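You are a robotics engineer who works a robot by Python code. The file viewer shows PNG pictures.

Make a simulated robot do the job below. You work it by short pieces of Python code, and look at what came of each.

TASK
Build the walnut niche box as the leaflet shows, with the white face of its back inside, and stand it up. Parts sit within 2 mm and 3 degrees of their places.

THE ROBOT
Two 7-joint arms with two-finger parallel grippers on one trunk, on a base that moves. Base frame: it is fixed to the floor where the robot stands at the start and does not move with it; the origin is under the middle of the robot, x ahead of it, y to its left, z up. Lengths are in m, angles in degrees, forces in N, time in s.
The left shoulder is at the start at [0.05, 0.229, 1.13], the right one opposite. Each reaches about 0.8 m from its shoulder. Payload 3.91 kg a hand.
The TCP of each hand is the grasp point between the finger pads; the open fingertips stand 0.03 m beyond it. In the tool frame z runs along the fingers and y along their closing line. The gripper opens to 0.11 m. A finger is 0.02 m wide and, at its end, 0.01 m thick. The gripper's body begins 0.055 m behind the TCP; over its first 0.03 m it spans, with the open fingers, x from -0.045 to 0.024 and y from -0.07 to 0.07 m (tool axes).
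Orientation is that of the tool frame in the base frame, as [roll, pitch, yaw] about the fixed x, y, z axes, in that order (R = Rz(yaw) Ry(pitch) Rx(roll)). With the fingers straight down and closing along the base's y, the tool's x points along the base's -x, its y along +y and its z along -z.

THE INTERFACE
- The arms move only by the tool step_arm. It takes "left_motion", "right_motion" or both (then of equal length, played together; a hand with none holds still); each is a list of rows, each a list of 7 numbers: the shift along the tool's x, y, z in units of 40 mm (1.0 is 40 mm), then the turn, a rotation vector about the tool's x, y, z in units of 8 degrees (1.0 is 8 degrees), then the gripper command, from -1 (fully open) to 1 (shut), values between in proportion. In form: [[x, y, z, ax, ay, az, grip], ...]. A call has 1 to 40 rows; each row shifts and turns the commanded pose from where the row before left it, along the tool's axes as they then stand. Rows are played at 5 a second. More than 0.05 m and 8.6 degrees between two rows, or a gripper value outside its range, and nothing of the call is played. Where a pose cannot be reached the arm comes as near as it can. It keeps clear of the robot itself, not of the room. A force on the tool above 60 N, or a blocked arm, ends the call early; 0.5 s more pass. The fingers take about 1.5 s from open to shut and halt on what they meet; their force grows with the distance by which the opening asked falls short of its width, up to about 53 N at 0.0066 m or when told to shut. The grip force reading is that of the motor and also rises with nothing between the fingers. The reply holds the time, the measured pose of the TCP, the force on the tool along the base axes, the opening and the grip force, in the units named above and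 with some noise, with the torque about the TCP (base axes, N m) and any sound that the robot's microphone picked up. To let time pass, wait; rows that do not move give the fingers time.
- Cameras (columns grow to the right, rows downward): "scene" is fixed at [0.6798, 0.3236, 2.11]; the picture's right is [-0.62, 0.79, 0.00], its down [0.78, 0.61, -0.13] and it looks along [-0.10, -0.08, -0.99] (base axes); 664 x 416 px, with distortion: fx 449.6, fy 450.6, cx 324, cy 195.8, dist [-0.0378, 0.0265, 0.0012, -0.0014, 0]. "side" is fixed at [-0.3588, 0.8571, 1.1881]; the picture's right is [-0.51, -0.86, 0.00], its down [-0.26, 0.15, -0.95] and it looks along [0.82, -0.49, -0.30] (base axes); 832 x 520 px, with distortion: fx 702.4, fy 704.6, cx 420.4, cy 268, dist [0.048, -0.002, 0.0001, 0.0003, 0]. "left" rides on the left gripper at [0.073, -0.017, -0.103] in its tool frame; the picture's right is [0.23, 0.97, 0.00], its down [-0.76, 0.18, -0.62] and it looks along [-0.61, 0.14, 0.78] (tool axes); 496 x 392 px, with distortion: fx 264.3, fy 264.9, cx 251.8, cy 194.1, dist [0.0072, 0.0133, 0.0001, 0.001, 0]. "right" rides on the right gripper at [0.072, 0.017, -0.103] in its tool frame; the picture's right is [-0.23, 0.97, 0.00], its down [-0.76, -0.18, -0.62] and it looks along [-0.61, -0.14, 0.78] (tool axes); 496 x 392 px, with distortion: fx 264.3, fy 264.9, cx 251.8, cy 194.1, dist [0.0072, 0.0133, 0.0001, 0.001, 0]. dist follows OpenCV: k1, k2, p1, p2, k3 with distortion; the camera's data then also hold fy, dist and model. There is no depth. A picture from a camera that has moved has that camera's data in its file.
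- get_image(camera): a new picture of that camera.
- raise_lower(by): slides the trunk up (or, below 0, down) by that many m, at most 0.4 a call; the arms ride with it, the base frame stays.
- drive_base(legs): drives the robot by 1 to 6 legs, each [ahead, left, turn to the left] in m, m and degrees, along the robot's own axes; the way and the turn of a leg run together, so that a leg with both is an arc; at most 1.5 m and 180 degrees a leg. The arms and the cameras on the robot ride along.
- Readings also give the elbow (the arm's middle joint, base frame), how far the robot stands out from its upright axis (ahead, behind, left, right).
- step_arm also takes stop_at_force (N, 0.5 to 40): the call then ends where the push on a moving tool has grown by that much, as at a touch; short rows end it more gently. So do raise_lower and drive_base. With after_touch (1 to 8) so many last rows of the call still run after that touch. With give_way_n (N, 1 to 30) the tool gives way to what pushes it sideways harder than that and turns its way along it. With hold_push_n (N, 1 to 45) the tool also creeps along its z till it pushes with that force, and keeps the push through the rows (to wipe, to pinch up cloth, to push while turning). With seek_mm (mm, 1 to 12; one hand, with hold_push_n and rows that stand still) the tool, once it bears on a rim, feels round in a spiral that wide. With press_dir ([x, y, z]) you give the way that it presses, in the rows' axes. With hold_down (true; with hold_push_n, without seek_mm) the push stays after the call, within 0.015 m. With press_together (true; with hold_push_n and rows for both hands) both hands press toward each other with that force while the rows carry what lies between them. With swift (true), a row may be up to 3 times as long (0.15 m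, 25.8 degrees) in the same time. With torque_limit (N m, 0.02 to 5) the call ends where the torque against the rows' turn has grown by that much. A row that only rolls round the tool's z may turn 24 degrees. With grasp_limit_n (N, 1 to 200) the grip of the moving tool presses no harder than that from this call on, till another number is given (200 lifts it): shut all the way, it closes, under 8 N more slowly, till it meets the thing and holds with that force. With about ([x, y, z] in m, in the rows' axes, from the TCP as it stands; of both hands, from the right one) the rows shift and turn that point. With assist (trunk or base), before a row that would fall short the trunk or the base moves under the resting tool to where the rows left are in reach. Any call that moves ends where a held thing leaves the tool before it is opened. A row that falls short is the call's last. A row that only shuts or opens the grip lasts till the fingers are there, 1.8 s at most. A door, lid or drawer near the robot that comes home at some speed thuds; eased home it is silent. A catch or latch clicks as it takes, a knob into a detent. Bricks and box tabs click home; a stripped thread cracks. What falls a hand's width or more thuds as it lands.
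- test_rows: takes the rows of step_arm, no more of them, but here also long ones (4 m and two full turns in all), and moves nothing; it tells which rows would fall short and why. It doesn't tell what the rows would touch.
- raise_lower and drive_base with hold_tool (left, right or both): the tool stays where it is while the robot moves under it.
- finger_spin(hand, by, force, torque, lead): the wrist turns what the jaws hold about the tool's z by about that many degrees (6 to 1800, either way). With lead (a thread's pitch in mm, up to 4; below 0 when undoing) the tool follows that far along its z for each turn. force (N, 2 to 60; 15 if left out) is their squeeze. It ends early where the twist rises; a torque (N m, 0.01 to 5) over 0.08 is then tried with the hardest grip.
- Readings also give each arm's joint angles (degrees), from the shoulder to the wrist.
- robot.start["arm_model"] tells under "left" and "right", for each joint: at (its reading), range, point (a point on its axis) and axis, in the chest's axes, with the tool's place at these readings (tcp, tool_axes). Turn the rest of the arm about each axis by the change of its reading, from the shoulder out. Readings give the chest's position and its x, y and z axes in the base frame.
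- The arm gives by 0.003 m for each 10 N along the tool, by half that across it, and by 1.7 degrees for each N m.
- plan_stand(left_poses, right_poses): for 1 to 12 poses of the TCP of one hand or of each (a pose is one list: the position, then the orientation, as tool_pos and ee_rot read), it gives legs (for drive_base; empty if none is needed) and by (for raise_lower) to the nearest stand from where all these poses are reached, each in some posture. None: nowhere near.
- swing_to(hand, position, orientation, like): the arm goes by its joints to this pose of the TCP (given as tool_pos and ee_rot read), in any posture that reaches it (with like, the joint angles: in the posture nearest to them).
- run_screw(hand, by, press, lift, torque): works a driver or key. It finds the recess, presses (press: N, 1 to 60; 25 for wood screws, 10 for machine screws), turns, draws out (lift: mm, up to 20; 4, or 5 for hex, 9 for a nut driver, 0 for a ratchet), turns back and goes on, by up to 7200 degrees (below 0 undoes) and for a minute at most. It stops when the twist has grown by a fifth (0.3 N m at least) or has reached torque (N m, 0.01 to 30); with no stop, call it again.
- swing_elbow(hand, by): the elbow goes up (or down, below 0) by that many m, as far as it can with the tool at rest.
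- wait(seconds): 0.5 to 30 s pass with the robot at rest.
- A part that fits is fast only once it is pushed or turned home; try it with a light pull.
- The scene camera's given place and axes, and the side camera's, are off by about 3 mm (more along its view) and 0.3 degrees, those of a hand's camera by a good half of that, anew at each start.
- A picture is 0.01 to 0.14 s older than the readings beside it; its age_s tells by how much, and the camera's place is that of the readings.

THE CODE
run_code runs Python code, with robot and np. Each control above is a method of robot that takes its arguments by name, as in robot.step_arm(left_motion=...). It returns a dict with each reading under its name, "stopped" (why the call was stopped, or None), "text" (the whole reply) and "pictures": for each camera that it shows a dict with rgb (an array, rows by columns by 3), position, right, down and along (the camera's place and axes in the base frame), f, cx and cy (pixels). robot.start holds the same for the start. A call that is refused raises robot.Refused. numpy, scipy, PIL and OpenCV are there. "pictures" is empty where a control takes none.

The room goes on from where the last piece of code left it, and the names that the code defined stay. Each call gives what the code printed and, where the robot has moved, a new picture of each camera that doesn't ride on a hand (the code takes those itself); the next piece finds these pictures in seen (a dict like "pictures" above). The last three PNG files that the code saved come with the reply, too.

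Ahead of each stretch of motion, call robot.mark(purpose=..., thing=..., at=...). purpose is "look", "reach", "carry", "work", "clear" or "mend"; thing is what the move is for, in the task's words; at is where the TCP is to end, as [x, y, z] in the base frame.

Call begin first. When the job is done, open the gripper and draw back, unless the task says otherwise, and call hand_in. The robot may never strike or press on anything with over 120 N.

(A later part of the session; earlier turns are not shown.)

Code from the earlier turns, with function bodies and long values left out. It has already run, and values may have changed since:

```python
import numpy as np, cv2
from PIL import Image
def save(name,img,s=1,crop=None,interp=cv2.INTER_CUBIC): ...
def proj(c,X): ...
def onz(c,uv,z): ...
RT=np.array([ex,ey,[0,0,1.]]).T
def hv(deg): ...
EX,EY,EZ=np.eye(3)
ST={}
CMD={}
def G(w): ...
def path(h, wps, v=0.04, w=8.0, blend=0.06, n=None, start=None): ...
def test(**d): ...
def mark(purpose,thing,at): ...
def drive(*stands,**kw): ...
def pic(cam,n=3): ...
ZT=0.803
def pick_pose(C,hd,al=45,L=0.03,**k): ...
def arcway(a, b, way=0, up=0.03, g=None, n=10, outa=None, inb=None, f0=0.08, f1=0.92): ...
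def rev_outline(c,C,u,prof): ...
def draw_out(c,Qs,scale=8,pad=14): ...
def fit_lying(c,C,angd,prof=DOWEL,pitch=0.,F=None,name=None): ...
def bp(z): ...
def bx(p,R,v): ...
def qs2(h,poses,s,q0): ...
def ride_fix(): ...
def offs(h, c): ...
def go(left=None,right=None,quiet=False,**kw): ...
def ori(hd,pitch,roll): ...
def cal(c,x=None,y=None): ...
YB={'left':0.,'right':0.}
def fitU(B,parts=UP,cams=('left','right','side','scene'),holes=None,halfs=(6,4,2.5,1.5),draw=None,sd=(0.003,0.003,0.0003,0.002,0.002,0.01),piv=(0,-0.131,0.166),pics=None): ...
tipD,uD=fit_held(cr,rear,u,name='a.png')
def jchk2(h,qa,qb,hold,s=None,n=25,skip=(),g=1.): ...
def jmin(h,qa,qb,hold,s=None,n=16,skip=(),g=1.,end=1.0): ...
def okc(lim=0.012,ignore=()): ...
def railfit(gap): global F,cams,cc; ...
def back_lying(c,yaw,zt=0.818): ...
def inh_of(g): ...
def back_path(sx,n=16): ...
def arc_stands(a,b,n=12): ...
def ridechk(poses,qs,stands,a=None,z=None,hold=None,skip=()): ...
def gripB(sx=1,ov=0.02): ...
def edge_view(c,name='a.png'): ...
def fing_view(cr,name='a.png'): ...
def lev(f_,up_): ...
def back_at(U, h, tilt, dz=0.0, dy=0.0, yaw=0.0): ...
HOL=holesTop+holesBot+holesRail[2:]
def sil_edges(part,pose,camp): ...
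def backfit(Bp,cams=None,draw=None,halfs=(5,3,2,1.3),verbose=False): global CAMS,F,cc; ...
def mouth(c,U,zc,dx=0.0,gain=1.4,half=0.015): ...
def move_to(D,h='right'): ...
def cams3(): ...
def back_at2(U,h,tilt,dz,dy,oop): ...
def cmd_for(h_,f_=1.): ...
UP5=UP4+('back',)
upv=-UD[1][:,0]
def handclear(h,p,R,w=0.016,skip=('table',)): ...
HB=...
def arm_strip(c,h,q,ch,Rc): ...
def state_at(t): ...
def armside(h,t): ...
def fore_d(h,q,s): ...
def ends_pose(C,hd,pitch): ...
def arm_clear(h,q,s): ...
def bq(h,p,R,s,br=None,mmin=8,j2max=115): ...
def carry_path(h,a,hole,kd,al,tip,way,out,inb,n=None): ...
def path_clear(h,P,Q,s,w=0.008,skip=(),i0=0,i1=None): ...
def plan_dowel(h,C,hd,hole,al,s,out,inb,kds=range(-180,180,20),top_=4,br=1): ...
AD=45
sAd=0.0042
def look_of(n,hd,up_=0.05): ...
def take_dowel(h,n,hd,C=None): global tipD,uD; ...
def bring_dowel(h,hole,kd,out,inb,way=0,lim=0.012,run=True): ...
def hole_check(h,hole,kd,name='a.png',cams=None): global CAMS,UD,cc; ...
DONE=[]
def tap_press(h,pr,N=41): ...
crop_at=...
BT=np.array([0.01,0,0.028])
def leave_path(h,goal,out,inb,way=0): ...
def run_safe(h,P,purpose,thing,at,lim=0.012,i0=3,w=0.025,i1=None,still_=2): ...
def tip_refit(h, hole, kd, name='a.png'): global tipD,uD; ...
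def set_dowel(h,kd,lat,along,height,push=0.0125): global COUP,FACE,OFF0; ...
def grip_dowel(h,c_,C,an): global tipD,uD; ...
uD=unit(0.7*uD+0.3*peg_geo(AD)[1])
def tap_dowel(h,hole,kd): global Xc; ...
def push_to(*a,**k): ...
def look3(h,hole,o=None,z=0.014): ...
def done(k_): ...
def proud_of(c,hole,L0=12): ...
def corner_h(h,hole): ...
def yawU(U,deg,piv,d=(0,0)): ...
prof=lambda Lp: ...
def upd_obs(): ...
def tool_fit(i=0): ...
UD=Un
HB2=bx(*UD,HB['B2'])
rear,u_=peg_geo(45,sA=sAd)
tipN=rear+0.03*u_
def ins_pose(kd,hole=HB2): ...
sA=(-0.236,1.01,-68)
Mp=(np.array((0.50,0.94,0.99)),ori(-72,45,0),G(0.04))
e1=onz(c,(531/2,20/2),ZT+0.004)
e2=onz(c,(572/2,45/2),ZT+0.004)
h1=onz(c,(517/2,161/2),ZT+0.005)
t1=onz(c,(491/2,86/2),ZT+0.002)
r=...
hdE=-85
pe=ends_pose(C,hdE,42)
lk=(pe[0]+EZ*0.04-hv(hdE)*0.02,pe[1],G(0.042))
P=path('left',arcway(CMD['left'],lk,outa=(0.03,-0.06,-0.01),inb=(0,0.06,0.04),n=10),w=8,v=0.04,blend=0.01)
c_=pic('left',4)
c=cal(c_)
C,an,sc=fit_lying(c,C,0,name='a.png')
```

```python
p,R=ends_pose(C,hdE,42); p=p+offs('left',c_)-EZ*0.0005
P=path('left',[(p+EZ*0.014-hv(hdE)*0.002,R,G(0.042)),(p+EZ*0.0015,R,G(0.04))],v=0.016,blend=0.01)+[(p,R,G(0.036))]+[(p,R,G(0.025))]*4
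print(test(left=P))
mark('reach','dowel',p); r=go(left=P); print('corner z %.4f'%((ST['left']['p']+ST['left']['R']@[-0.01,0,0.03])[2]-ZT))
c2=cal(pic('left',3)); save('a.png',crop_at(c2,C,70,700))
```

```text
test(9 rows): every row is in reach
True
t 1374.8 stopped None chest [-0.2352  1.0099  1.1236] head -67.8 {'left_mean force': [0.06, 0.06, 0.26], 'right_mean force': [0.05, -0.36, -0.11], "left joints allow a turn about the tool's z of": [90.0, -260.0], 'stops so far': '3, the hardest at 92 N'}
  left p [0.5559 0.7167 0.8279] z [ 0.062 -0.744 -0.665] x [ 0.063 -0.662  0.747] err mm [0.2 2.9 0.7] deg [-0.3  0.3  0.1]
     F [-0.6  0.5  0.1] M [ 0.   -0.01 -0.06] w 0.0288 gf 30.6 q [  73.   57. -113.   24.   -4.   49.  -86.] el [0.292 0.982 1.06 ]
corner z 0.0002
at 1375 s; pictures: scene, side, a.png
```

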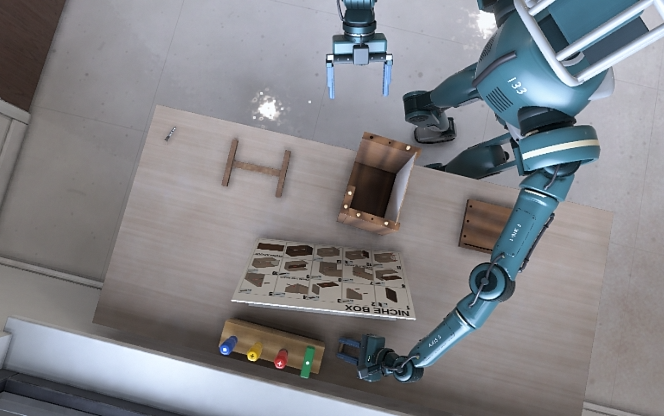

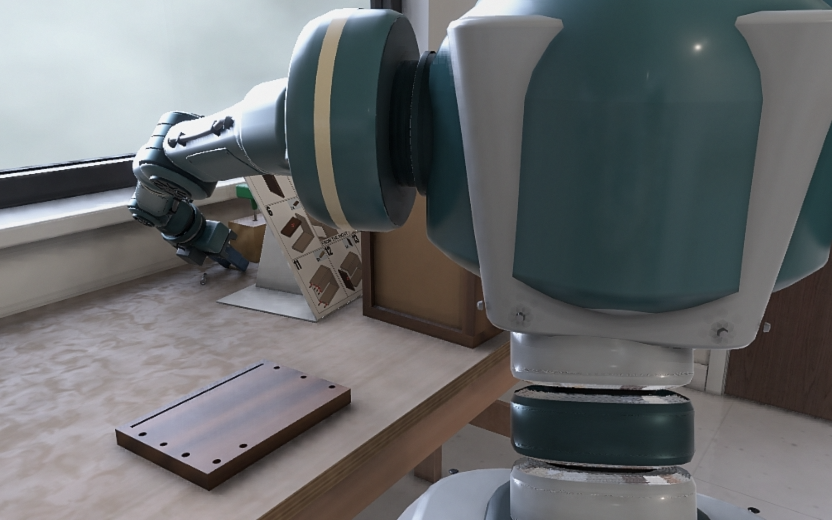

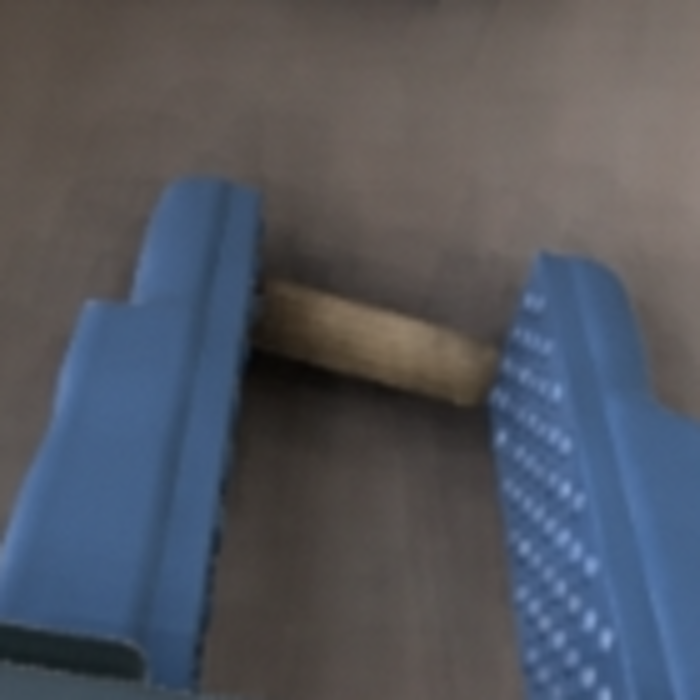

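```python
for Cx,hd in [((0.36,0.95),-150),((0.36,0.95),-170),((0.33,0.92),-140),((0.40,0.93),-160),((0.33,0.92),-170)]:
    print(Cx,hd,'lay',bq('left',*ends_pose(np.array(Cx),hd+90,42),None,br=1),handclear('left',*ends_pose(np.array(Cx),hd+90,42),w=0.04),handclear('left',*pick_pose(np.r_[Cx,ZT+0.004],hd,al=45,sA=sAd)))
    plan_dowel('left',np.array(Cx),hd,HB2,45,None,(-0.02,0.03,0.25),(0.04,0.03,0.11),kds=(-190,-175,-160,-145,-110,-70,-50),top_=4,br=1)
```

```text
(0.36, 0.95) -150 lay None (0.062, 'sideL') (0.106, 'foot')
pick (34, [37, 94, -76, 68, -29, 80, -130], (0.082, 'w:table'))
    (112, -110, 0, 24, 18, 77, 115, [87, 52, -54, 126, -96, 80, -148], (0.043, 'U4', 16))
    (247, -160, 0, 26, 12, 60, 135, [-40, 135, 48, 99, -17, 60, 114], (0.041, 'U4', 17))
    (260, -145, 1, 27, 13, 46, 134, [-30, 134, 39, 109, -19, 46, 127], (0.042, 'U4', 17))
(0.36, 0.95) -170 lay None (0.076, 'sideL') (0.075, 'foot')
pick (19, [47, 85, -77, 59, -45, 96, -138], (0.082, 'w:table'))
    (110, -110, 0, 22, 14, 80, 106, [86, 52, -53, 126, -96, 80, -148], (0.039, 'leaflet', 5))
    (150, -70, 0, 20, 15, 83, 109, [117, 39, -85, 129, -105, 92, -93], (0.041, 'leaflet', 5))
    (176, -50, 0, 19, 12, 85, 109, [132, 27, -101, 122, -96, 93, -71], (0.041, 'leaflet', 5))
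    (255, -160, 1, 28, 12, 60, 135, [-40, 135, 48, 99, -17, 60, 114], (0.025, 'leaflet', 8))
(0.33, 0.92) -140 lay (12, [18, 112, -81, 131, 149, 39, 135], (0.069, 'w:sideL')) (0.046, 'sideL') (0.081, 'leaflet')
pick (48, [48, 99, -87, 83, -26, 66, -120], (0.082, 'w:table'))
    (105, -110, 0, 24, 18, 67, 116, [88, 53, -56, 126, -95, 78, -148], (0.041, 'U4', 15))
    (167, -70, 0, 22, 11, 64, 120, [117, 39, -86, 129, -105, 92, -93], (0.04, 'U4', 14))
    (236, -160, 0, 25, 12, 60, 135, [-40, 135, 48, 99, -17, 60, 114], (0.037, 'U4', 15))
    (249, -145, 0, 26, 13, 46, 134, [-30, 134, 39, 109, -19, 46, 127], (0.038, 'U4', 16))
(0.4, 0.93) -160 lay (32, [66, 115, -111, 108, 7, 7, -107], (0.077, 'w:table')) (0.082, 'foot') (0.063, 'wsill')
pick (19, [74, 78, -112, 44, -32, 95, -139], (0.071, 'w:sill'))
    (114, -110, 0, 23, 13, 74, 101, [94, 55, -63, 126, -93, 74, -148], (0.023, 'leaflet', 6))
    (135, -70, 0, 20, 14, 85, 104, [117, 39, -85, 129, -105, 92, -93], (0.034, 'leaflet', 6))
    (149, -50, 0, 19, 14, 89, 104, [132, 27, -101, 122, -96, 93, -71], (0.031, 'leaflet', 5))
    (318, -145, 1, 28, 11, 60, 97, [117, 57, -97, 109, -51, 60, 152], (0.018, 'leaflet', 9))
(0.33, 0.92) -170 lay None (0.049, 'sideL') (0.057, 'foot')
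pick (25, [58, 86, -87, 68, -44, 90, -131], (0.082, 'w:table'))
    (96, -110, 0, 22, 17, 77, 102, [90, 54, -58, 126, -94, 77, -148], (0.023, 'leaflet', 4))
    (121, -70, 0, 20, 15, 86, 104, [117, 39, -85, 129, -105, 92, -93], (0.025, 'leaflet', 4))
    (138, -50, 0, 18, 15, 89, 104, [132, 27, -101, 122, -96, 93, -71], (0.024, 'leaflet', 4))
    (272, -160, 1, 28, 11, 74, 98, [104, 53, -83, 99, -48, 74, 137], (0.015, 'leaflet', 6))
at 1375 s; pictures: none, as the robot has not moved
```

```python
cE=CMD['left']; dIn=ST['left']['R'].T@(C-ST['left']['p']); print('dowel in hand',dIn)
def lay_pose(Cx,hd,pt): R=ori(hd,pt,0); return np.r_[Cx,ZT+0.004]-R@dIn,R
def lay_path(Cx,hd,pt):
    g=cE[2]; p,R=lay_pose(Cx,hd,pt); a=(cE[0]+EZ*0.012,cE[1],g); b=(p+EZ*0.012,R,g)
    return [a]+path('left',arcway(a,b,outa=(0,0.09,0.08),inb=(0.05,0.03,0.05),n=12,f0=0.25),start=a,v=0.04,blend=0.01)+[(p+EZ*0.004,R,g),(p,R,g)]
def regrip_path(a,Cx,hd):
    p,R=pick_pose(np.r_[Cx,ZT+0.004],hd,al=AD,sA=sAd); b=(p+EZ*0.04,R,G(0.025)); a1=(a[0]+EZ*0.016,a[1],a[2])
    return [a1]+path('left',arcway(a1,b,outa=(0,0,0.02),inb=(0,0,0.01),n=10,f0=0.02,f1=0.98),start=a1,v=0.04,w=8.2,blend=0.01)
for Cx,hd,pt in [((0.37,0.93),-160,60),((0.37,0.93),-170,60),((0.37,0.93),-170,68),((0.35,0.92),-160,68),((0.39,0.92),-165,65),((0.37,0.93),-150,68)]:
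    P=lay_path(Cx,hd+90,pt); r=qs2('left',P,None,ST['left']['q'])
    if not r: print(Cx,hd,pt,'no'); continue
    P2=regrip_path((P[-1][0],P[-1][1],G(0.04)),Cx,hd); pk=pick_pose(np.r_[Cx,ZT+0.004],hd,al=AD,sA=sAd)+(1.,); r2=qs2('left',P2+[pk],None,r['q'])
    print(Cx,hd,pt,len(P),r['m'],r['m6'],r['j2'],r['q'].round(0),path_clear('left',P,r['Q'],None,w=0.04,i0=1),r2 and (len(P2),r2['m'],r2['m6'],r2['q'].round(0),path_clear('left',P2,r2['Q'],None,w=0.04)))
    if r2:
        for kd_ in (-110,-90,-70):
            P3=carry_path('left',pk,HB2,kd_,45,tipN,0,(-0.02,0.05,0.27),(0.02,0.05,0.11)); r3=qs2('left',P3,None,r2['q']); print('     ',kd_,r3 and (len(P3),r3['m'],r3['m6'],r3['q'].round(0),path_clear('left',P3,r3['Q'],None,i1=-2)))
```

```text
dowel in hand [-0.0053 -0.0016  0.0295]
(0.37, 0.93) -160 60 13 25 23 116 [ 59. 114. -96. 115. -93.  23.  -1.] (0.027, 'wedge', 1) (14, 21, 25, array([  58.,   85.,  -89.,   58.,  -38.,   90., -132.]), (0.059, 'leaflet', 7))
      -110 (23, 18, 77, array([  90.,   54.,  -58.,  126.,  -94.,   77., -148.]), (0.045, 'leaflet', 6))
      -90 (22, 14, 81, array([ 100.,   48.,  -67.,  130., -105.,   87., -120.]), (0.048, 'U4', 15))
      -70 (21, 13, 82, array([ 118.,   39.,  -86.,  129., -105.,   91.,  -93.]), (0.048, 'leaflet', 5))
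(0.37, 0.93) -170 60 13 25 27 115 [ 63. 113. -98. 111. -76.  27. -27.] (0.027, 'wedge', 1) (14, 14, 29, array([  60.,   81.,  -89.,   54.,  -44.,   97., -138.]), (0.052, 'leaflet', 7))
      -110 (23, 11, 79, array([  87.,   52.,  -55.,  126.,  -95.,   79., -148.]), (0.034, 'leaflet', 5))
      -90 (21, 11, 86, array([  99.,   47.,  -66.,  130., -105.,   87., -120.]), (0.034, 'leaflet', 5))
      -70 (20, 11, 87, array([ 118.,   39.,  -86.,  129., -105.,   92.,  -93.]), (0.035, 'leaflet', 5))
(0.37, 0.93) -170 68 13 25 39 112 [ 66. 111. -96. 111. -85.  39. -17.] (0.027, 'wedge', 1) (14, 14, 41, array([  59.,   81.,  -88.,   54.,  -45.,   97., -138.]), (0.043, 'leaflet', 7))
      -110 (23, 11, 79, array([  87.,   52.,  -55.,  126.,  -95.,   79., -148.]), (0.034, 'leaflet', 5))
      -90 (21, 11, 85, array([  99.,   47.,  -66.,  130., -105.,   87., -120.]), (0.034, 'leaflet', 5))
      -70 (20, 11, 87, array([ 118.,   39.,  -86.,  129., -105.,   92.,  -93.]), (0.035, 'leaflet', 5))
(0.35, 0.92) -160 68 13 25 38 113 [ 64. 111. -95. 118. -99.  38.   8.] (0.026, 'wedge', 2) (14, 25, 41, array([  58.,   87.,  -90.,   66.,  -38.,   86., -129.]), (0.036, 'leaflet', 7))
      -110 (23, 18, 76, array([  91.,   54.,  -59.,  126.,  -94.,   76., -148.]), (0.039, 'leaflet', 5))
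      -90 (22, 14, 81, array([ 100.,   48.,  -68.,  130., -105.,   86., -119.]), (0.041, 'leaflet', 5))
      -70 (21, 13, 81, array([ 118.,   39.,  -86.,  129., -105.,   91.,  -93.]), (0.042, 'leaflet', 5))
(0.39, 0.92) -165 65 12 25 36 111 [ 67. 109. -97. 108. -86.  36. -13.] (0.027, 'wedge', 1) (14, 14, 38, array([  62.,   77.,  -91.,   46.,  -42.,   98., -137.]), (0.05, 'leaflet', 4))
      -110 (23, 11, 77, array([  90.,   54.,  -58.,  126.,  -94.,   77., -148.]), (0.026, 'leaflet', 6))
      -90 (22, 11, 84, array([ 101.,   48.,  -69.,  130., -104.,   85., -119.]), (0.03, 'leaflet', 6))
      -70 (20, 12, 87, array([ 117.,   39.,  -86.,  129., -105.,   92.,  -93.]), (0.03, 'leaflet', 5))
(0.37, 0.93) -150 68 13 25 39 113 [  64.  111.  -95.  116. -103.   39.   19.] (0.027, 'wedge', 1) (14, 27, 41, array([  60.,   90.,  -95.,   64.,  -32.,   83., -127.]), (0.054, 'leaflet', 4))
      -110 (24, 18, 76, array([  92.,   54.,  -60.,  126.,  -94.,   76., -148.]), (0.05, 'U4', 16))
      -90 (23, 13, 78, array([ 100.,   48.,  -68.,  130., -105.,   86., -119.]), (0.049, 'U4', 16))
      -70 (21, 12, 77, array([ 118.,   39.,  -86.,  129., -105.,   91.,  -93.]), (0.049, 'U4', 14))
at 1375 s; pictures: none, as the robot has not moved
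```

```python
Cx,hdP=(0.37,0.94),-152
P=lay_path(Cx,hdP+90,60); P[-1]=(P[-1][0]-EZ*0.0007,)+P[-1][1:]
ok=run_safe('left',P,'carry','dowel',P[-1][0],i0=1,w=0.03,still_=1)
print(ST['left']['F'],(ST['left']['p']+ST['left']['R']@dIn)-[0,0,ZT])
```

```text
13 m 25 m6 23 [  58.  115.  -97.  118. -108.   23.   20.] (0.027, 'wedge', 1) (0.328, ('upper', 'upper', 0))
test(13 rows): every row is in reach
t 1377.8 stopped None chest [-0.2379  1.0087  1.128 ] head -67.8 {"left joints allow a turn about the tool's z of": [260.0, -170.0], 'stops so far': '3, the hardest at 92 N'}
  left p [0.3638 0.9497 0.834 ] z [ 0.236 -0.443 -0.865] x [ 0.409 -0.762  0.502] err mm [-0.   1.5  2.2] deg [-0.1  0.   0.2]
     F [-0.5  1.1  1.4] M [ 0.04 -0.06 -0.02] w 0.0288 gf 31.0 q [  85.  119. -114.  118. -108.   34.   11.] el [0.205 1.28  1.132]
[-0.4801  1.1043  1.4   ] [0.37   0.9414 0.0055]
at 1378 s; pictures: scene, side
```

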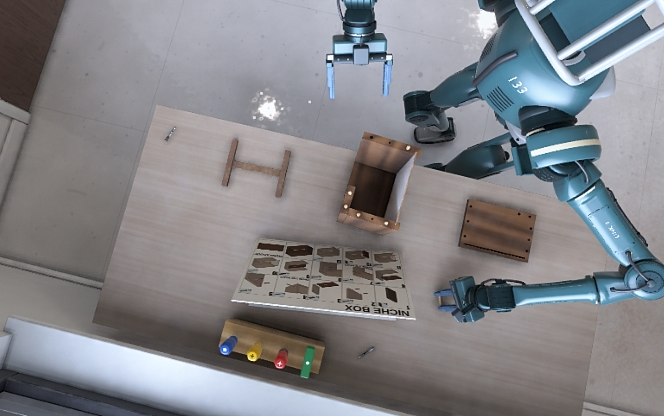

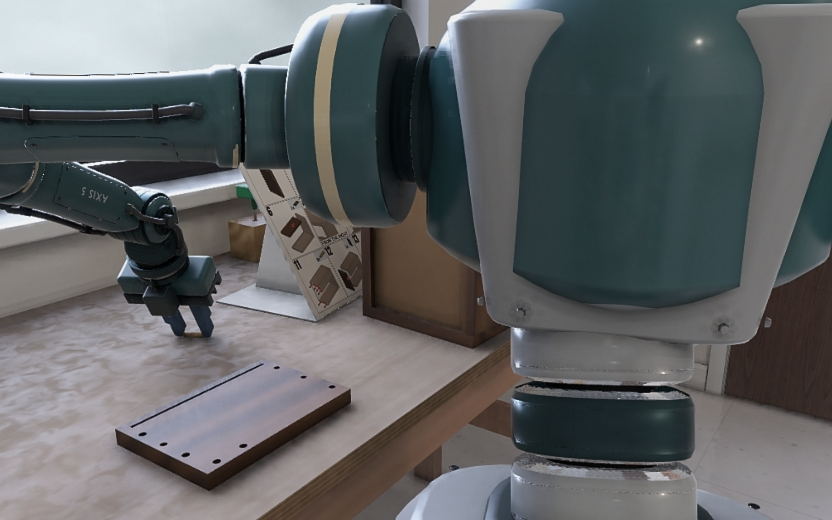

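```python
c0=CMD['left']; a=(c0[0]-EZ*0.001,c0[1],G(0.04))
P0=[(a[0],a[1],c0[2]),a,a]; P2=regrip_path(a,Cx,hdP); P=P0+P2
ok=run_safe('left',P,'reach','dowel',pick_pose(np.r_[Cx,ZT+0.004],hdP,al=AD,sA=sAd)[0],i0=0,w=0.04)
c_=pic('left',4); c=cal(c_); C,an,sc=fit_lying(c,np.r_[Cx,ZT+0.004],hdP,name='a.png'); print(C,an,sc,offs('left',c_))
save('b.png',np.array(Image.fromarray(c['rgb'].astype(np.uint8)).resize((992,784),Image.BICUBIC)))
```

```text
17 m 26 m6 31 [  70.   93.  -98.   66.  -37.   88. -124.] (0.074, 'leaflet', 11) (0.328, ('upper', 'upper', 0))
test(17 rows): every row is in reach
t 1382.0 stopped None chest [-0.2359  1.0089  1.1214] head -67.8 {'left_mean force': [-0.14, 0.22, -0.33], 'right_mean force': [-0.13, 0.43, -0.23], "left joints allow a turn about the tool's z of": [50.0, -290.0], 'stops so far': '3, the hardest at 92 N'}
  left p [0.3928 0.9532 0.8697] z [-0.625 -0.334 -0.706] x [-0.625 -0.328  0.708] err mm [0.8 1.5 0.9] deg [-0.2 -0.  -0.1]
     F [ 0.6 -0.3  0.6] M [-0.04 -0.    0.01] w 0.0255 gf 0.1 q [  90.   95. -114.   67.  -40.   90. -122.] el [0.279 1.172 1.115]
[0.3678 0.9419 0.8043] -156.63030577712834 6.603646755218506 [-0.0003 -0.0019 -0.0009]
at 1382 s; pictures: scene, side, a.png, b.png
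```

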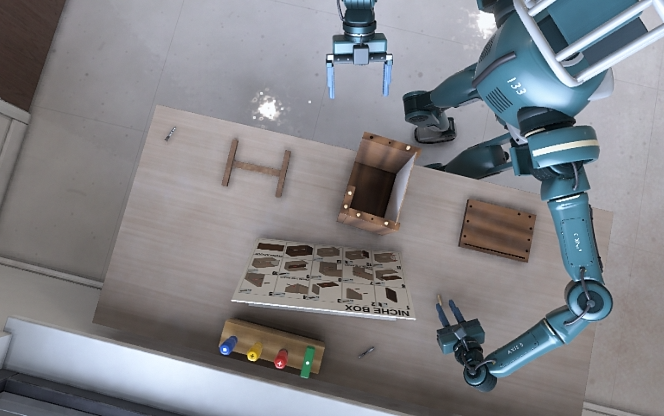

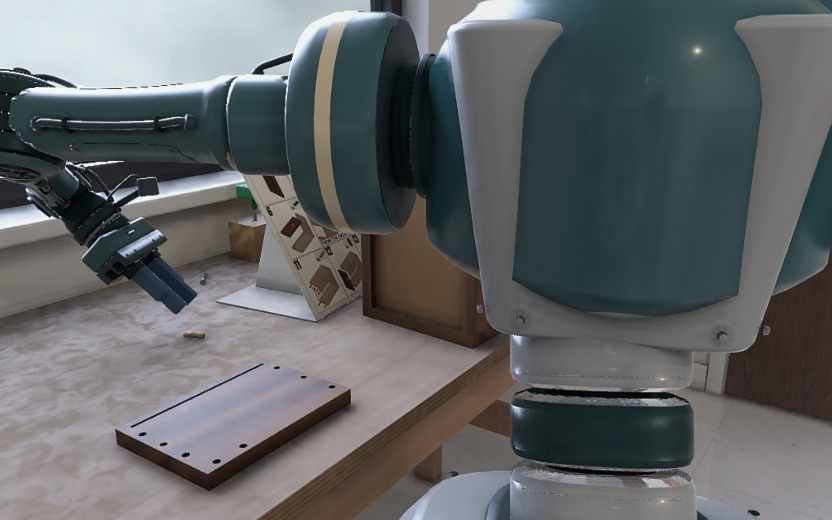

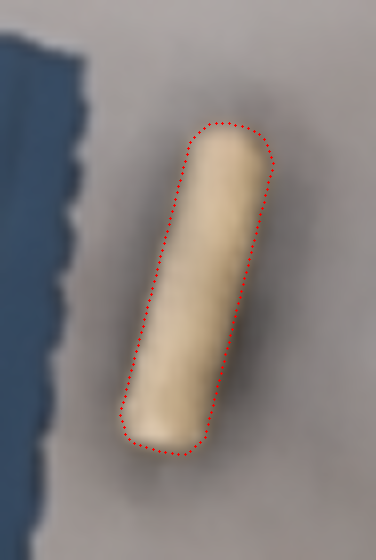

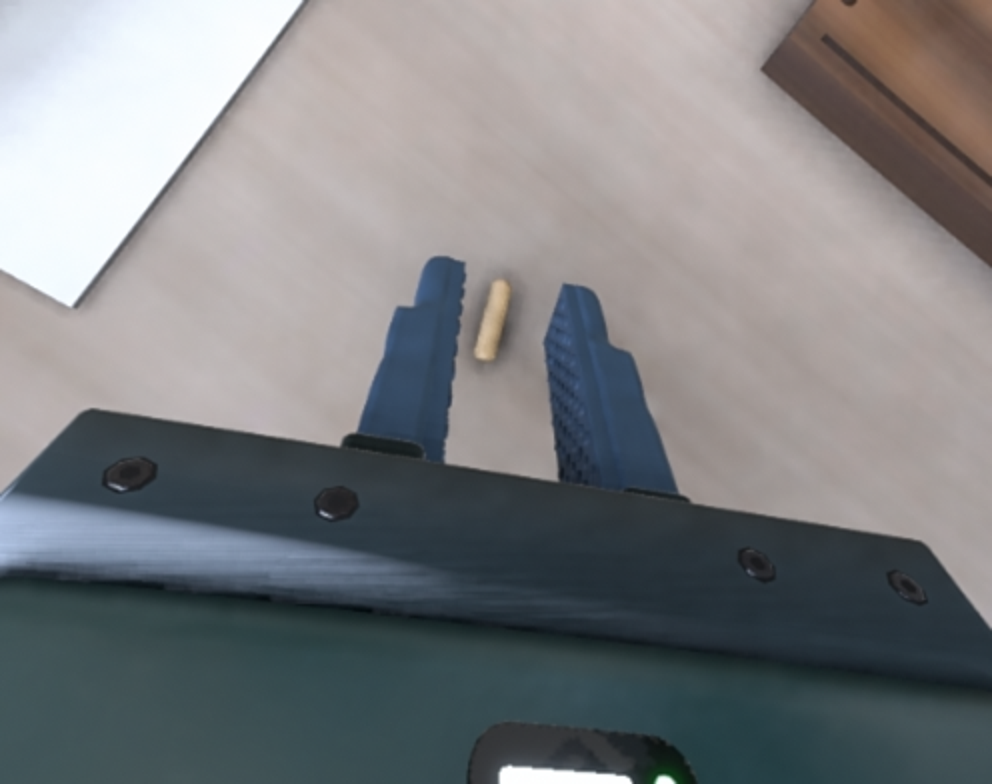

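```python
grip_dowel('left',c_,C,an); print(tipD,uD,tipN,u_)
```

```text
grab F [-0.4  1.4  3.2] w 0.0062 corner z -0.0008 None
held: lean 2.2 deg axial -0.3 lateral 0.0 mm
[  84.   89. -119.   62.  -34.   87. -132.] [0.2901 1.1445 1.1107]
[0.0106 0.001  0.0454] [0.7066 0.0387 0.7066] [0.0109 0.     0.0456] [0.7071 0.     0.7071]
at 1384 s; pictures: scene, side, b.png
```

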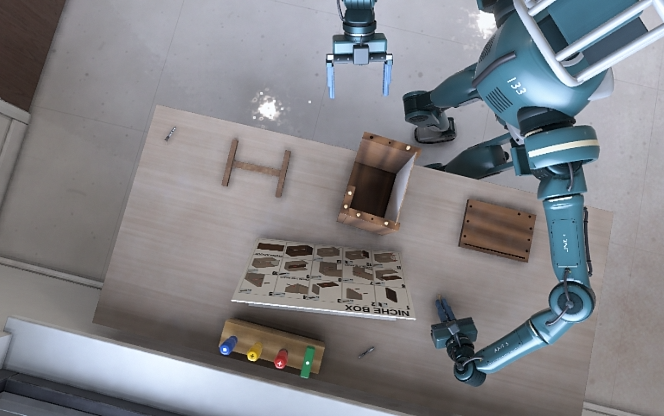

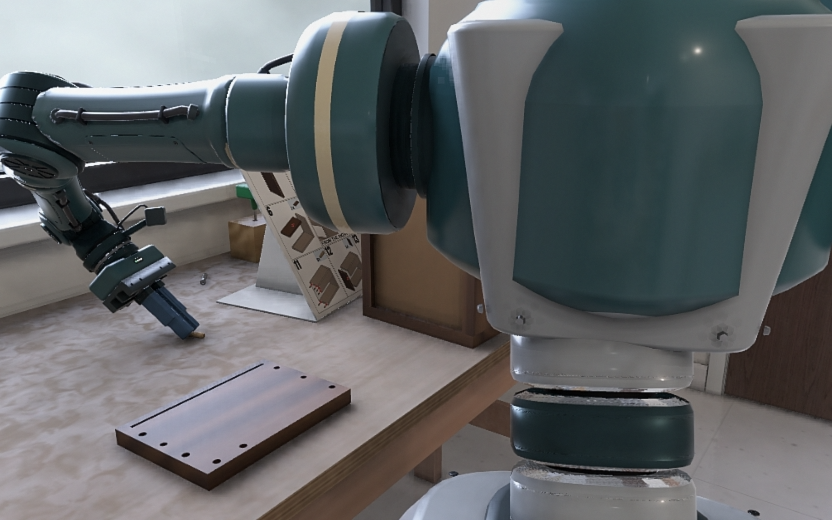

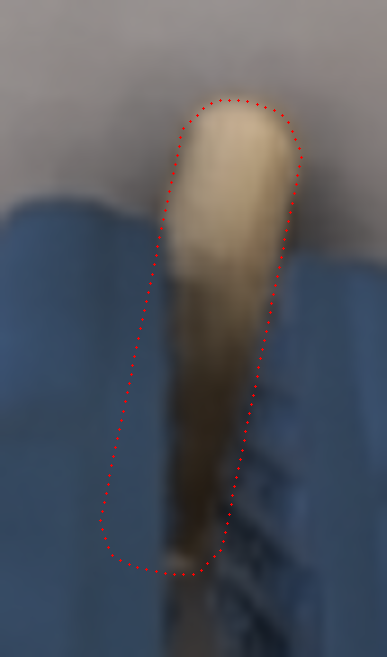

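```python
kd=-103
ok=bring_dowel('left','B2',kd,(-0.02,0.05,0.27),(0.02,0.05,0.11))
if ok:
    d=hole_check('left','B2',kd,cams=('left','right','scene'))
    lat,al_,hh=tip_refit('left','B2',kd,name='c.png')
```

```text
23 m 16 m6 76 [  99.   54.  -67.  128.  -97.   76. -137.] (0.048, 'U4', 16) (0.073, ('finger', 'finger', 22))
test(23 rows): every row is in reach
t 1389.2 stopped None chest [-0.2368  1.0086  1.1232] head -67.8 {'left_mean force': [0.01, -0.48, -0.58], 'right_mean force': [-0.14, 0.09, 0.32], "left joints allow a turn about the tool's z of": [30.0, -300.0], 'stops so far': '3, the hardest at 92 N'}
  left p [0.0326 0.6632 1.1324] z [-0.159 -0.692 -0.705] x [ 0.159  0.686 -0.71 ] err mm [ 0.2  0.1 -1. ] deg [-0.2 -0.  -0. ]
     F [-0.9  0.4 -0.6] M [-0.02 -0.    0.  ] w 0.0062 gf 52.9 q [ 116.   56.  -87.  129.  -93.   65. -136.] el [0.288 0.988 1.21 ]
U moved [-0.7 -0.2 -0. ] [0.   0.01 0.06] sd [0.5 0.5 0.2] [0.02 0.02 0.05]
 cams [('left', [-0.1, -0.5, -0.4]), ('right', [1.0, 0.6, 1.1]), ('scene', [-0.6, -0.1, -0.3])]
 fits [('left', 'U', 48, 0.7), ('right', 'U', 89, 0.4), ('scene', 'U', 48, 0.8)]
lat 0.1 along 0.6 h 12.1 hole seen [0.4 0.1 0. ] r 0.0035 ct 65 axis [ 0.039 -0.014 -0.999]
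refit ['left', 'right'] [ 0.1  1.1  0.3 -0.4 -0.5] lat -0.1 along 2.0 h 12.4 axis [ 0.031 -0.024 -0.999]
at 1389 s; pictures: scene, side, b.png, a.png, c.png
```

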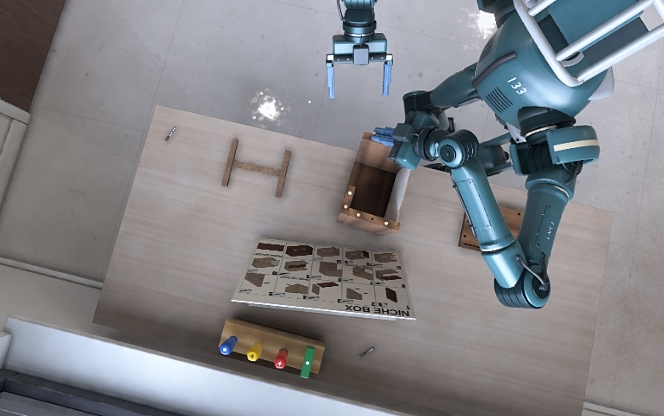

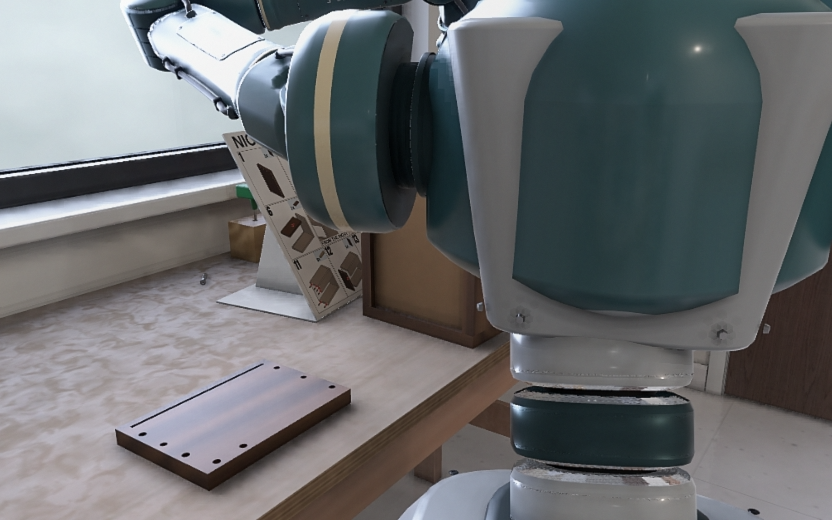

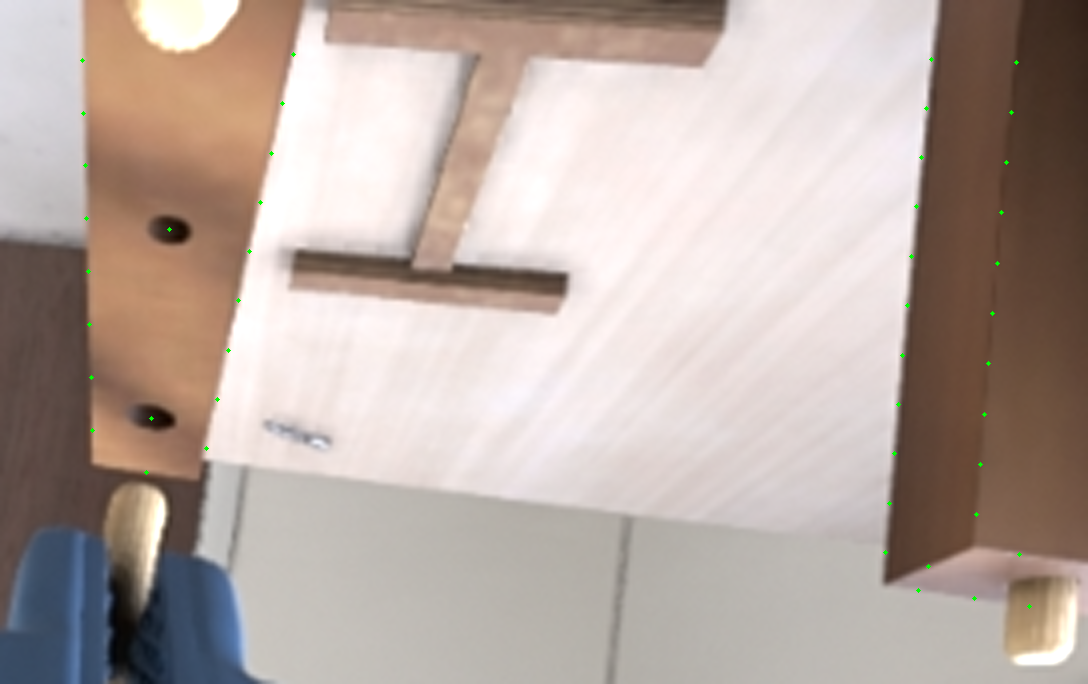

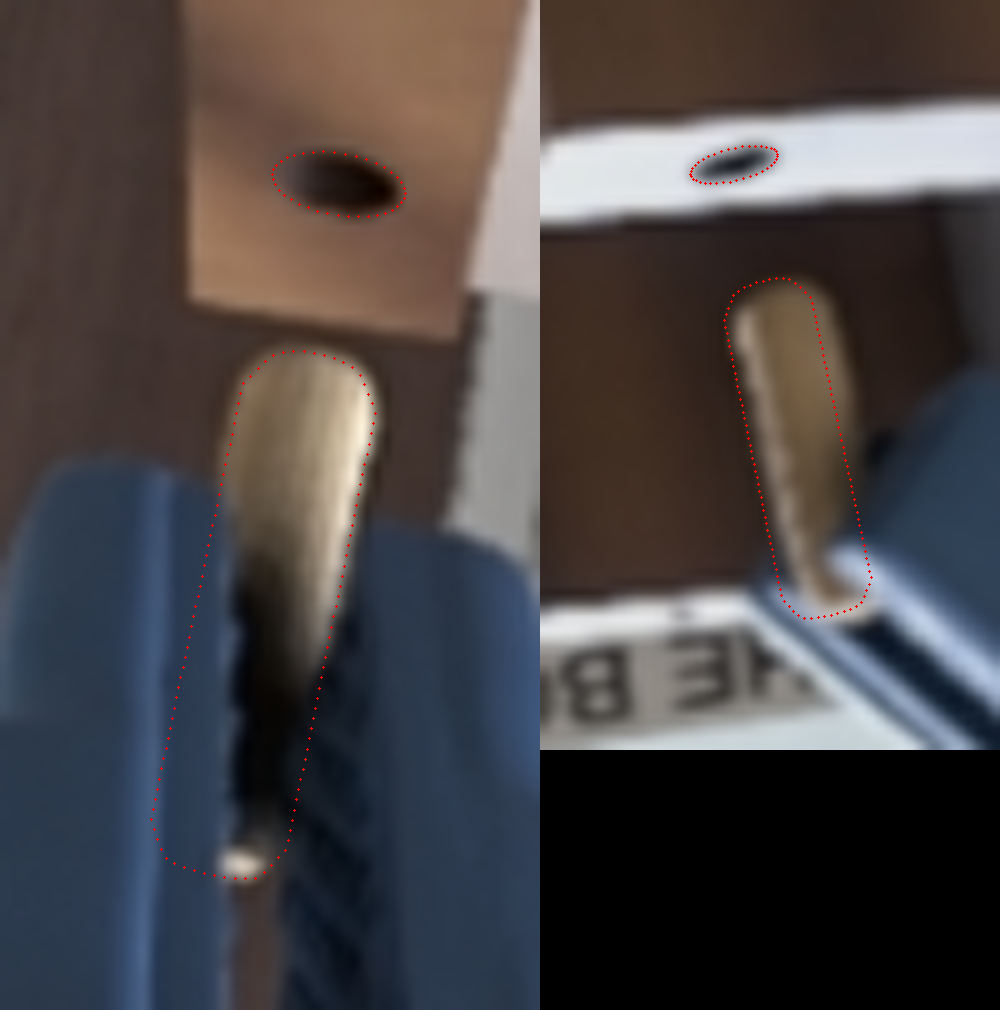

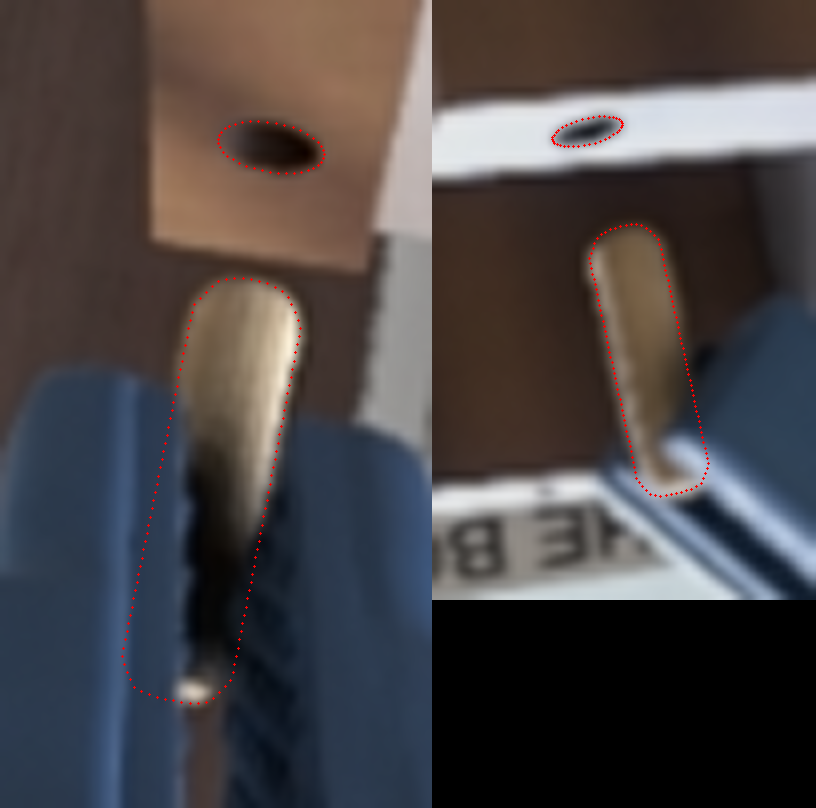

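```python
ok=set_dowel('left',kd,0.1,1.9,12.3); print(ok); look3('left','B2','right')
```

```text
F [-1.  -0.2  1.4] in 2.0 err [-0.1  1.9  2. ]
F [-1.6  0.3 10.1] p [0.0332 0.6616 1.1095] M [-0.12 -0.12  0.01] w 0.0062 cmd [0.033  0.6605 1.1039] None {}
depth 10.9
coupling mm/10N [-0.48  0.13  0.  ]
True
at 1393 s; pictures: scene, side, a.png
```

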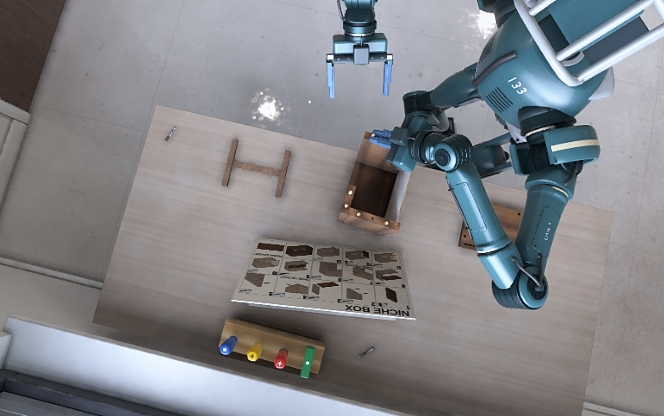

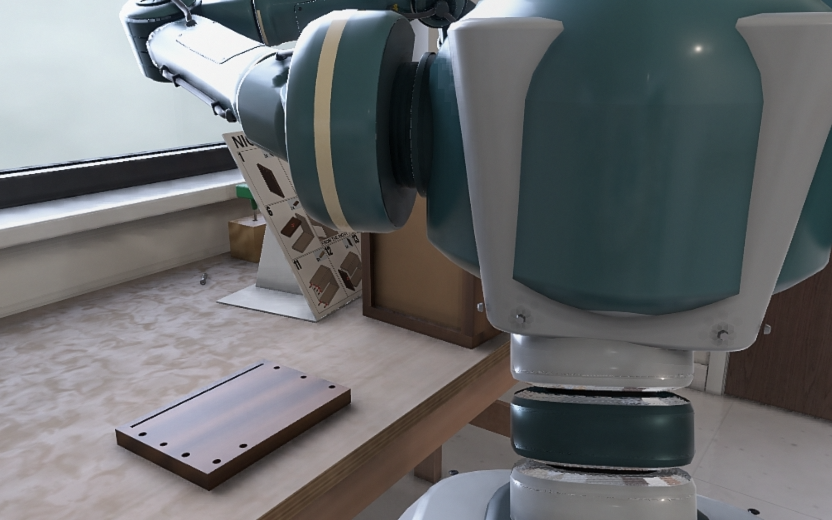

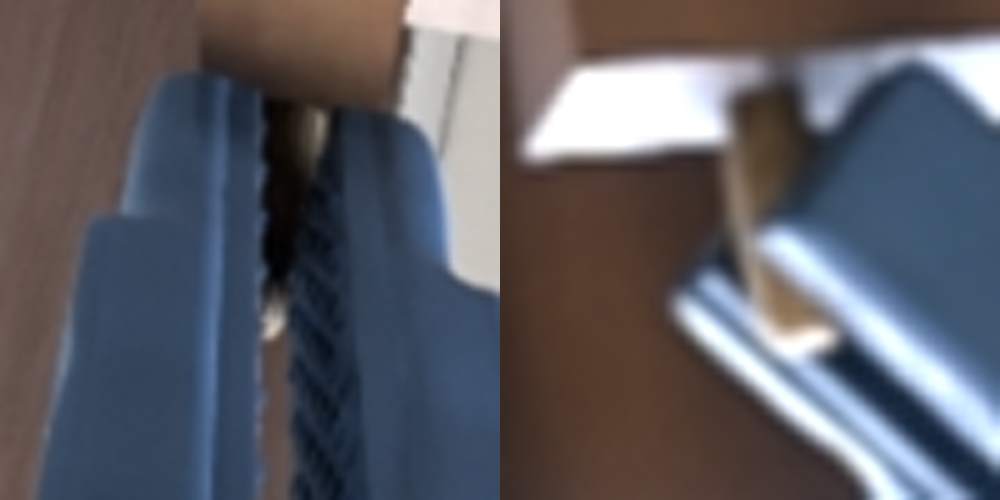

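```python
pr=tap_dowel('left','B2',kd)
CAMS=[pic(n,4) for n in ('left','right','scene')]
hl=[x for x in HOL if not any(np.allclose(x[0],HB[k]) for k in DONE+['B2'])]
Un,_,cc=fitU(UD,parts=UP5,holes=hl,halfs=(4,2.5,1.5),sd=(0.001,0.001,0.0002,0.0005,0.0005,0.004),piv=HB['B2'],pics=CAMS); UD=Un
Ls=[proud_of(c,'B2',23) for c in cc[:2]]; print(Ls); L=np.mean([l[2] for l in Ls])*1e-3
tp,tR=tool_fit(); Hn=bx(*UD,HB['B2']); d=tp+tR@BT-Hn; print('BT rel: lat %.1f along %.1f h %.1f'%(d@hv(kd+90)*1e3,d@hv(kd)*1e3,d[2]*1e3))
fing=np.array([[x,y,z] for y in (-0.009,) for x in (-0.01,0.01) for z in np.linspace(0.01,0.03,11)]+[[x,-0.009,0.03] for x in np.linspace(-0.01,0.01,11)]+[[0.01,y,0.03] for y in np.linspace(-0.009,0.009,7)])
fing2=fing*[1,-1,1]
ims=[draw_out(c,[rev_outline(c,Hn,upv,prof(L))[0],proj(c,tp+fing2@tR.T)],scale=10) for c in cc[:2]]
H_=max(i.shape[0] for i in ims); save('a.png',np.hstack([np.pad(i,((0,H_-i.shape[0]),(0,0),(0,0))) for i in ims]))
```

```text
proud by hand 18.9, with force 21.3
U moved [-0.2  3.1 -0. ] [ 0.01  0.01 -0.66] sd [0.5 0.5 0.2] [0.02 0.02 0.05]
 cams [('left', [-0.5, -1.6, 0.0]), ('right', [0.6, -0.4, 0.5]), ('scene', [0.1, -0.1, -0.3])]
 fits [('left', 'U', 36, 0.4), ('right', 'U', 86, 0.3), ('scene', 'U', 50, 1.0)]
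[array([ 0. ,  0. , 24.4]), array([ 0.3,  0. , 24.6])]
BT rel: lat 3.3 along 2.3 h 26.9
at 1395 s; pictures: scene, side, a.png
```

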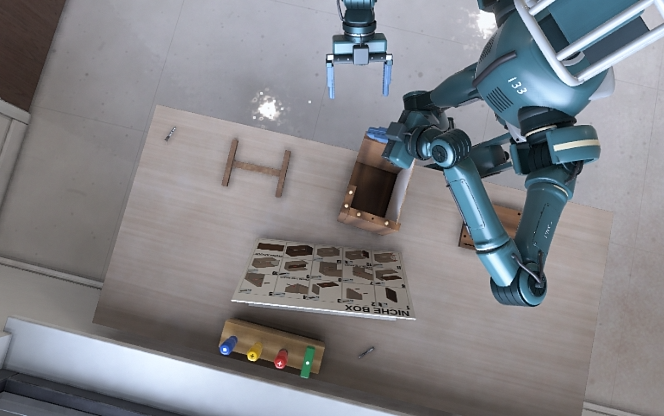

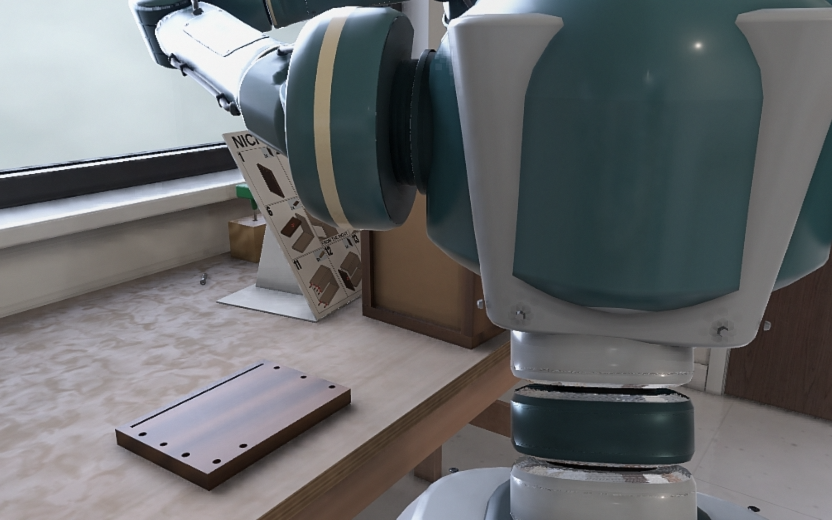

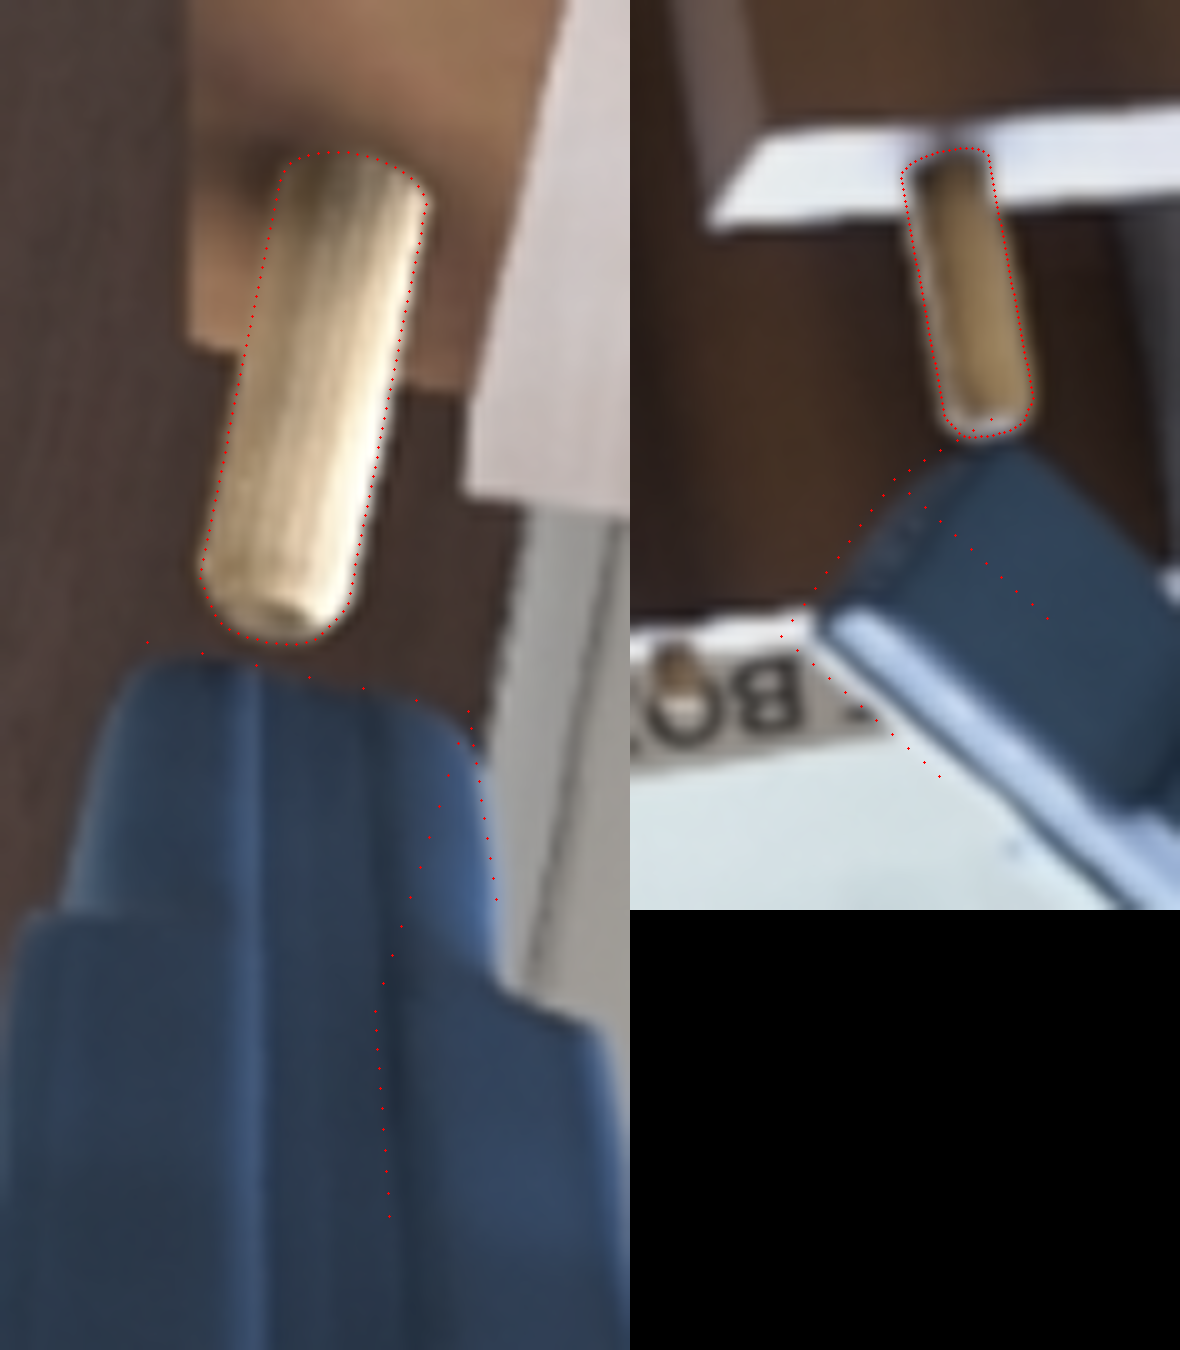

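```python
R=CMD['left'][1]; Xc=CMD['left'][0]-hv(kd)*0.001; zs=ST['left']['p'][2]; hs=26.9
mark('work','dowel',Xc-EZ*0.014)
P=[(Xc-EZ*d_,R,1.) for d_ in (0.002,0.006,0.011,0.016,0.019,0.019,0.019)]
r=go(left=P); Fm=np.array(r['left_mean force'])@RT; print(Fm.round(1),'h',hs-(zs-ST['left']['p'][2])*1e3)
def viewB(hole='B2'):
    global cc,CAMS
    CAMS=[pic(n,4) for n in ('left','right','scene')]
    Un,_,cc=fitU(UD,parts=UP5,holes=hl,halfs=(4,2.5,1.5),sd=(0.002,0.002,0.001,0.005,0.005,0.006),piv=HB[hole],pics=CAMS)
    Hn=bx(*Un,HB[hole]); save('a.png',np.hstack([crop_at(c,Hn+EZ*0.014,40 if c['name']=='left' else 25,560) for c in cc[:2]])); return Un
Un=viewB(); print([proud_of(c,'B2',19) for c in cc[:2]])
```

```text
t 1396.5 stopped None chest [-0.2381  1.0086  1.1254] head -67.8 {'left_mean force': [1.78, -6.17, 17.61], 'right_mean force': [-0.04, -0.26, -0.04], "left joints allow a turn about the tool's z of": [30.0, -310.0], 'stops so far': '3, the hardest at 92 N'}
  left p [0.0307 0.6493 1.125 ] z [-0.185 -0.697 -0.693] x [ 0.137  0.68  -0.721] err mm [-0.9 -1.8 10. ] deg [-1.8  0.2 -0.1]
     F [-1.2 -7.1 18.8] M [-0.36  0.11  0.02] w 0.0 gf 40.7 q [ 114.   56.  -88.  128.  -95.   62. -135.] el [0.286 0.981 1.201]
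[-1.  -6.3 17.6] h 16.600000000000023
U moved [-0.2  1.4  0.2] [ 0.03 -0.08 -0.22] sd [0.5 0.5 0.5] [0.05 0.05 0.05]
 cams [('left', [-1.0, -0.8, -0.3]), ('right', [1.0, 0.2, 0.4]), ('scene', [0.1, 0.6, -0.4])]
 fits [('left', 'U', 35, 0.3), ('right', 'U', 82, 0.4), ('scene', 'U', 49, 1.1)]
[array([-0.3,  0.6, 19.8]), array([ 0. ,  1.5, 15.1])]
at 1397 s; pictures: scene, side, a.png
```

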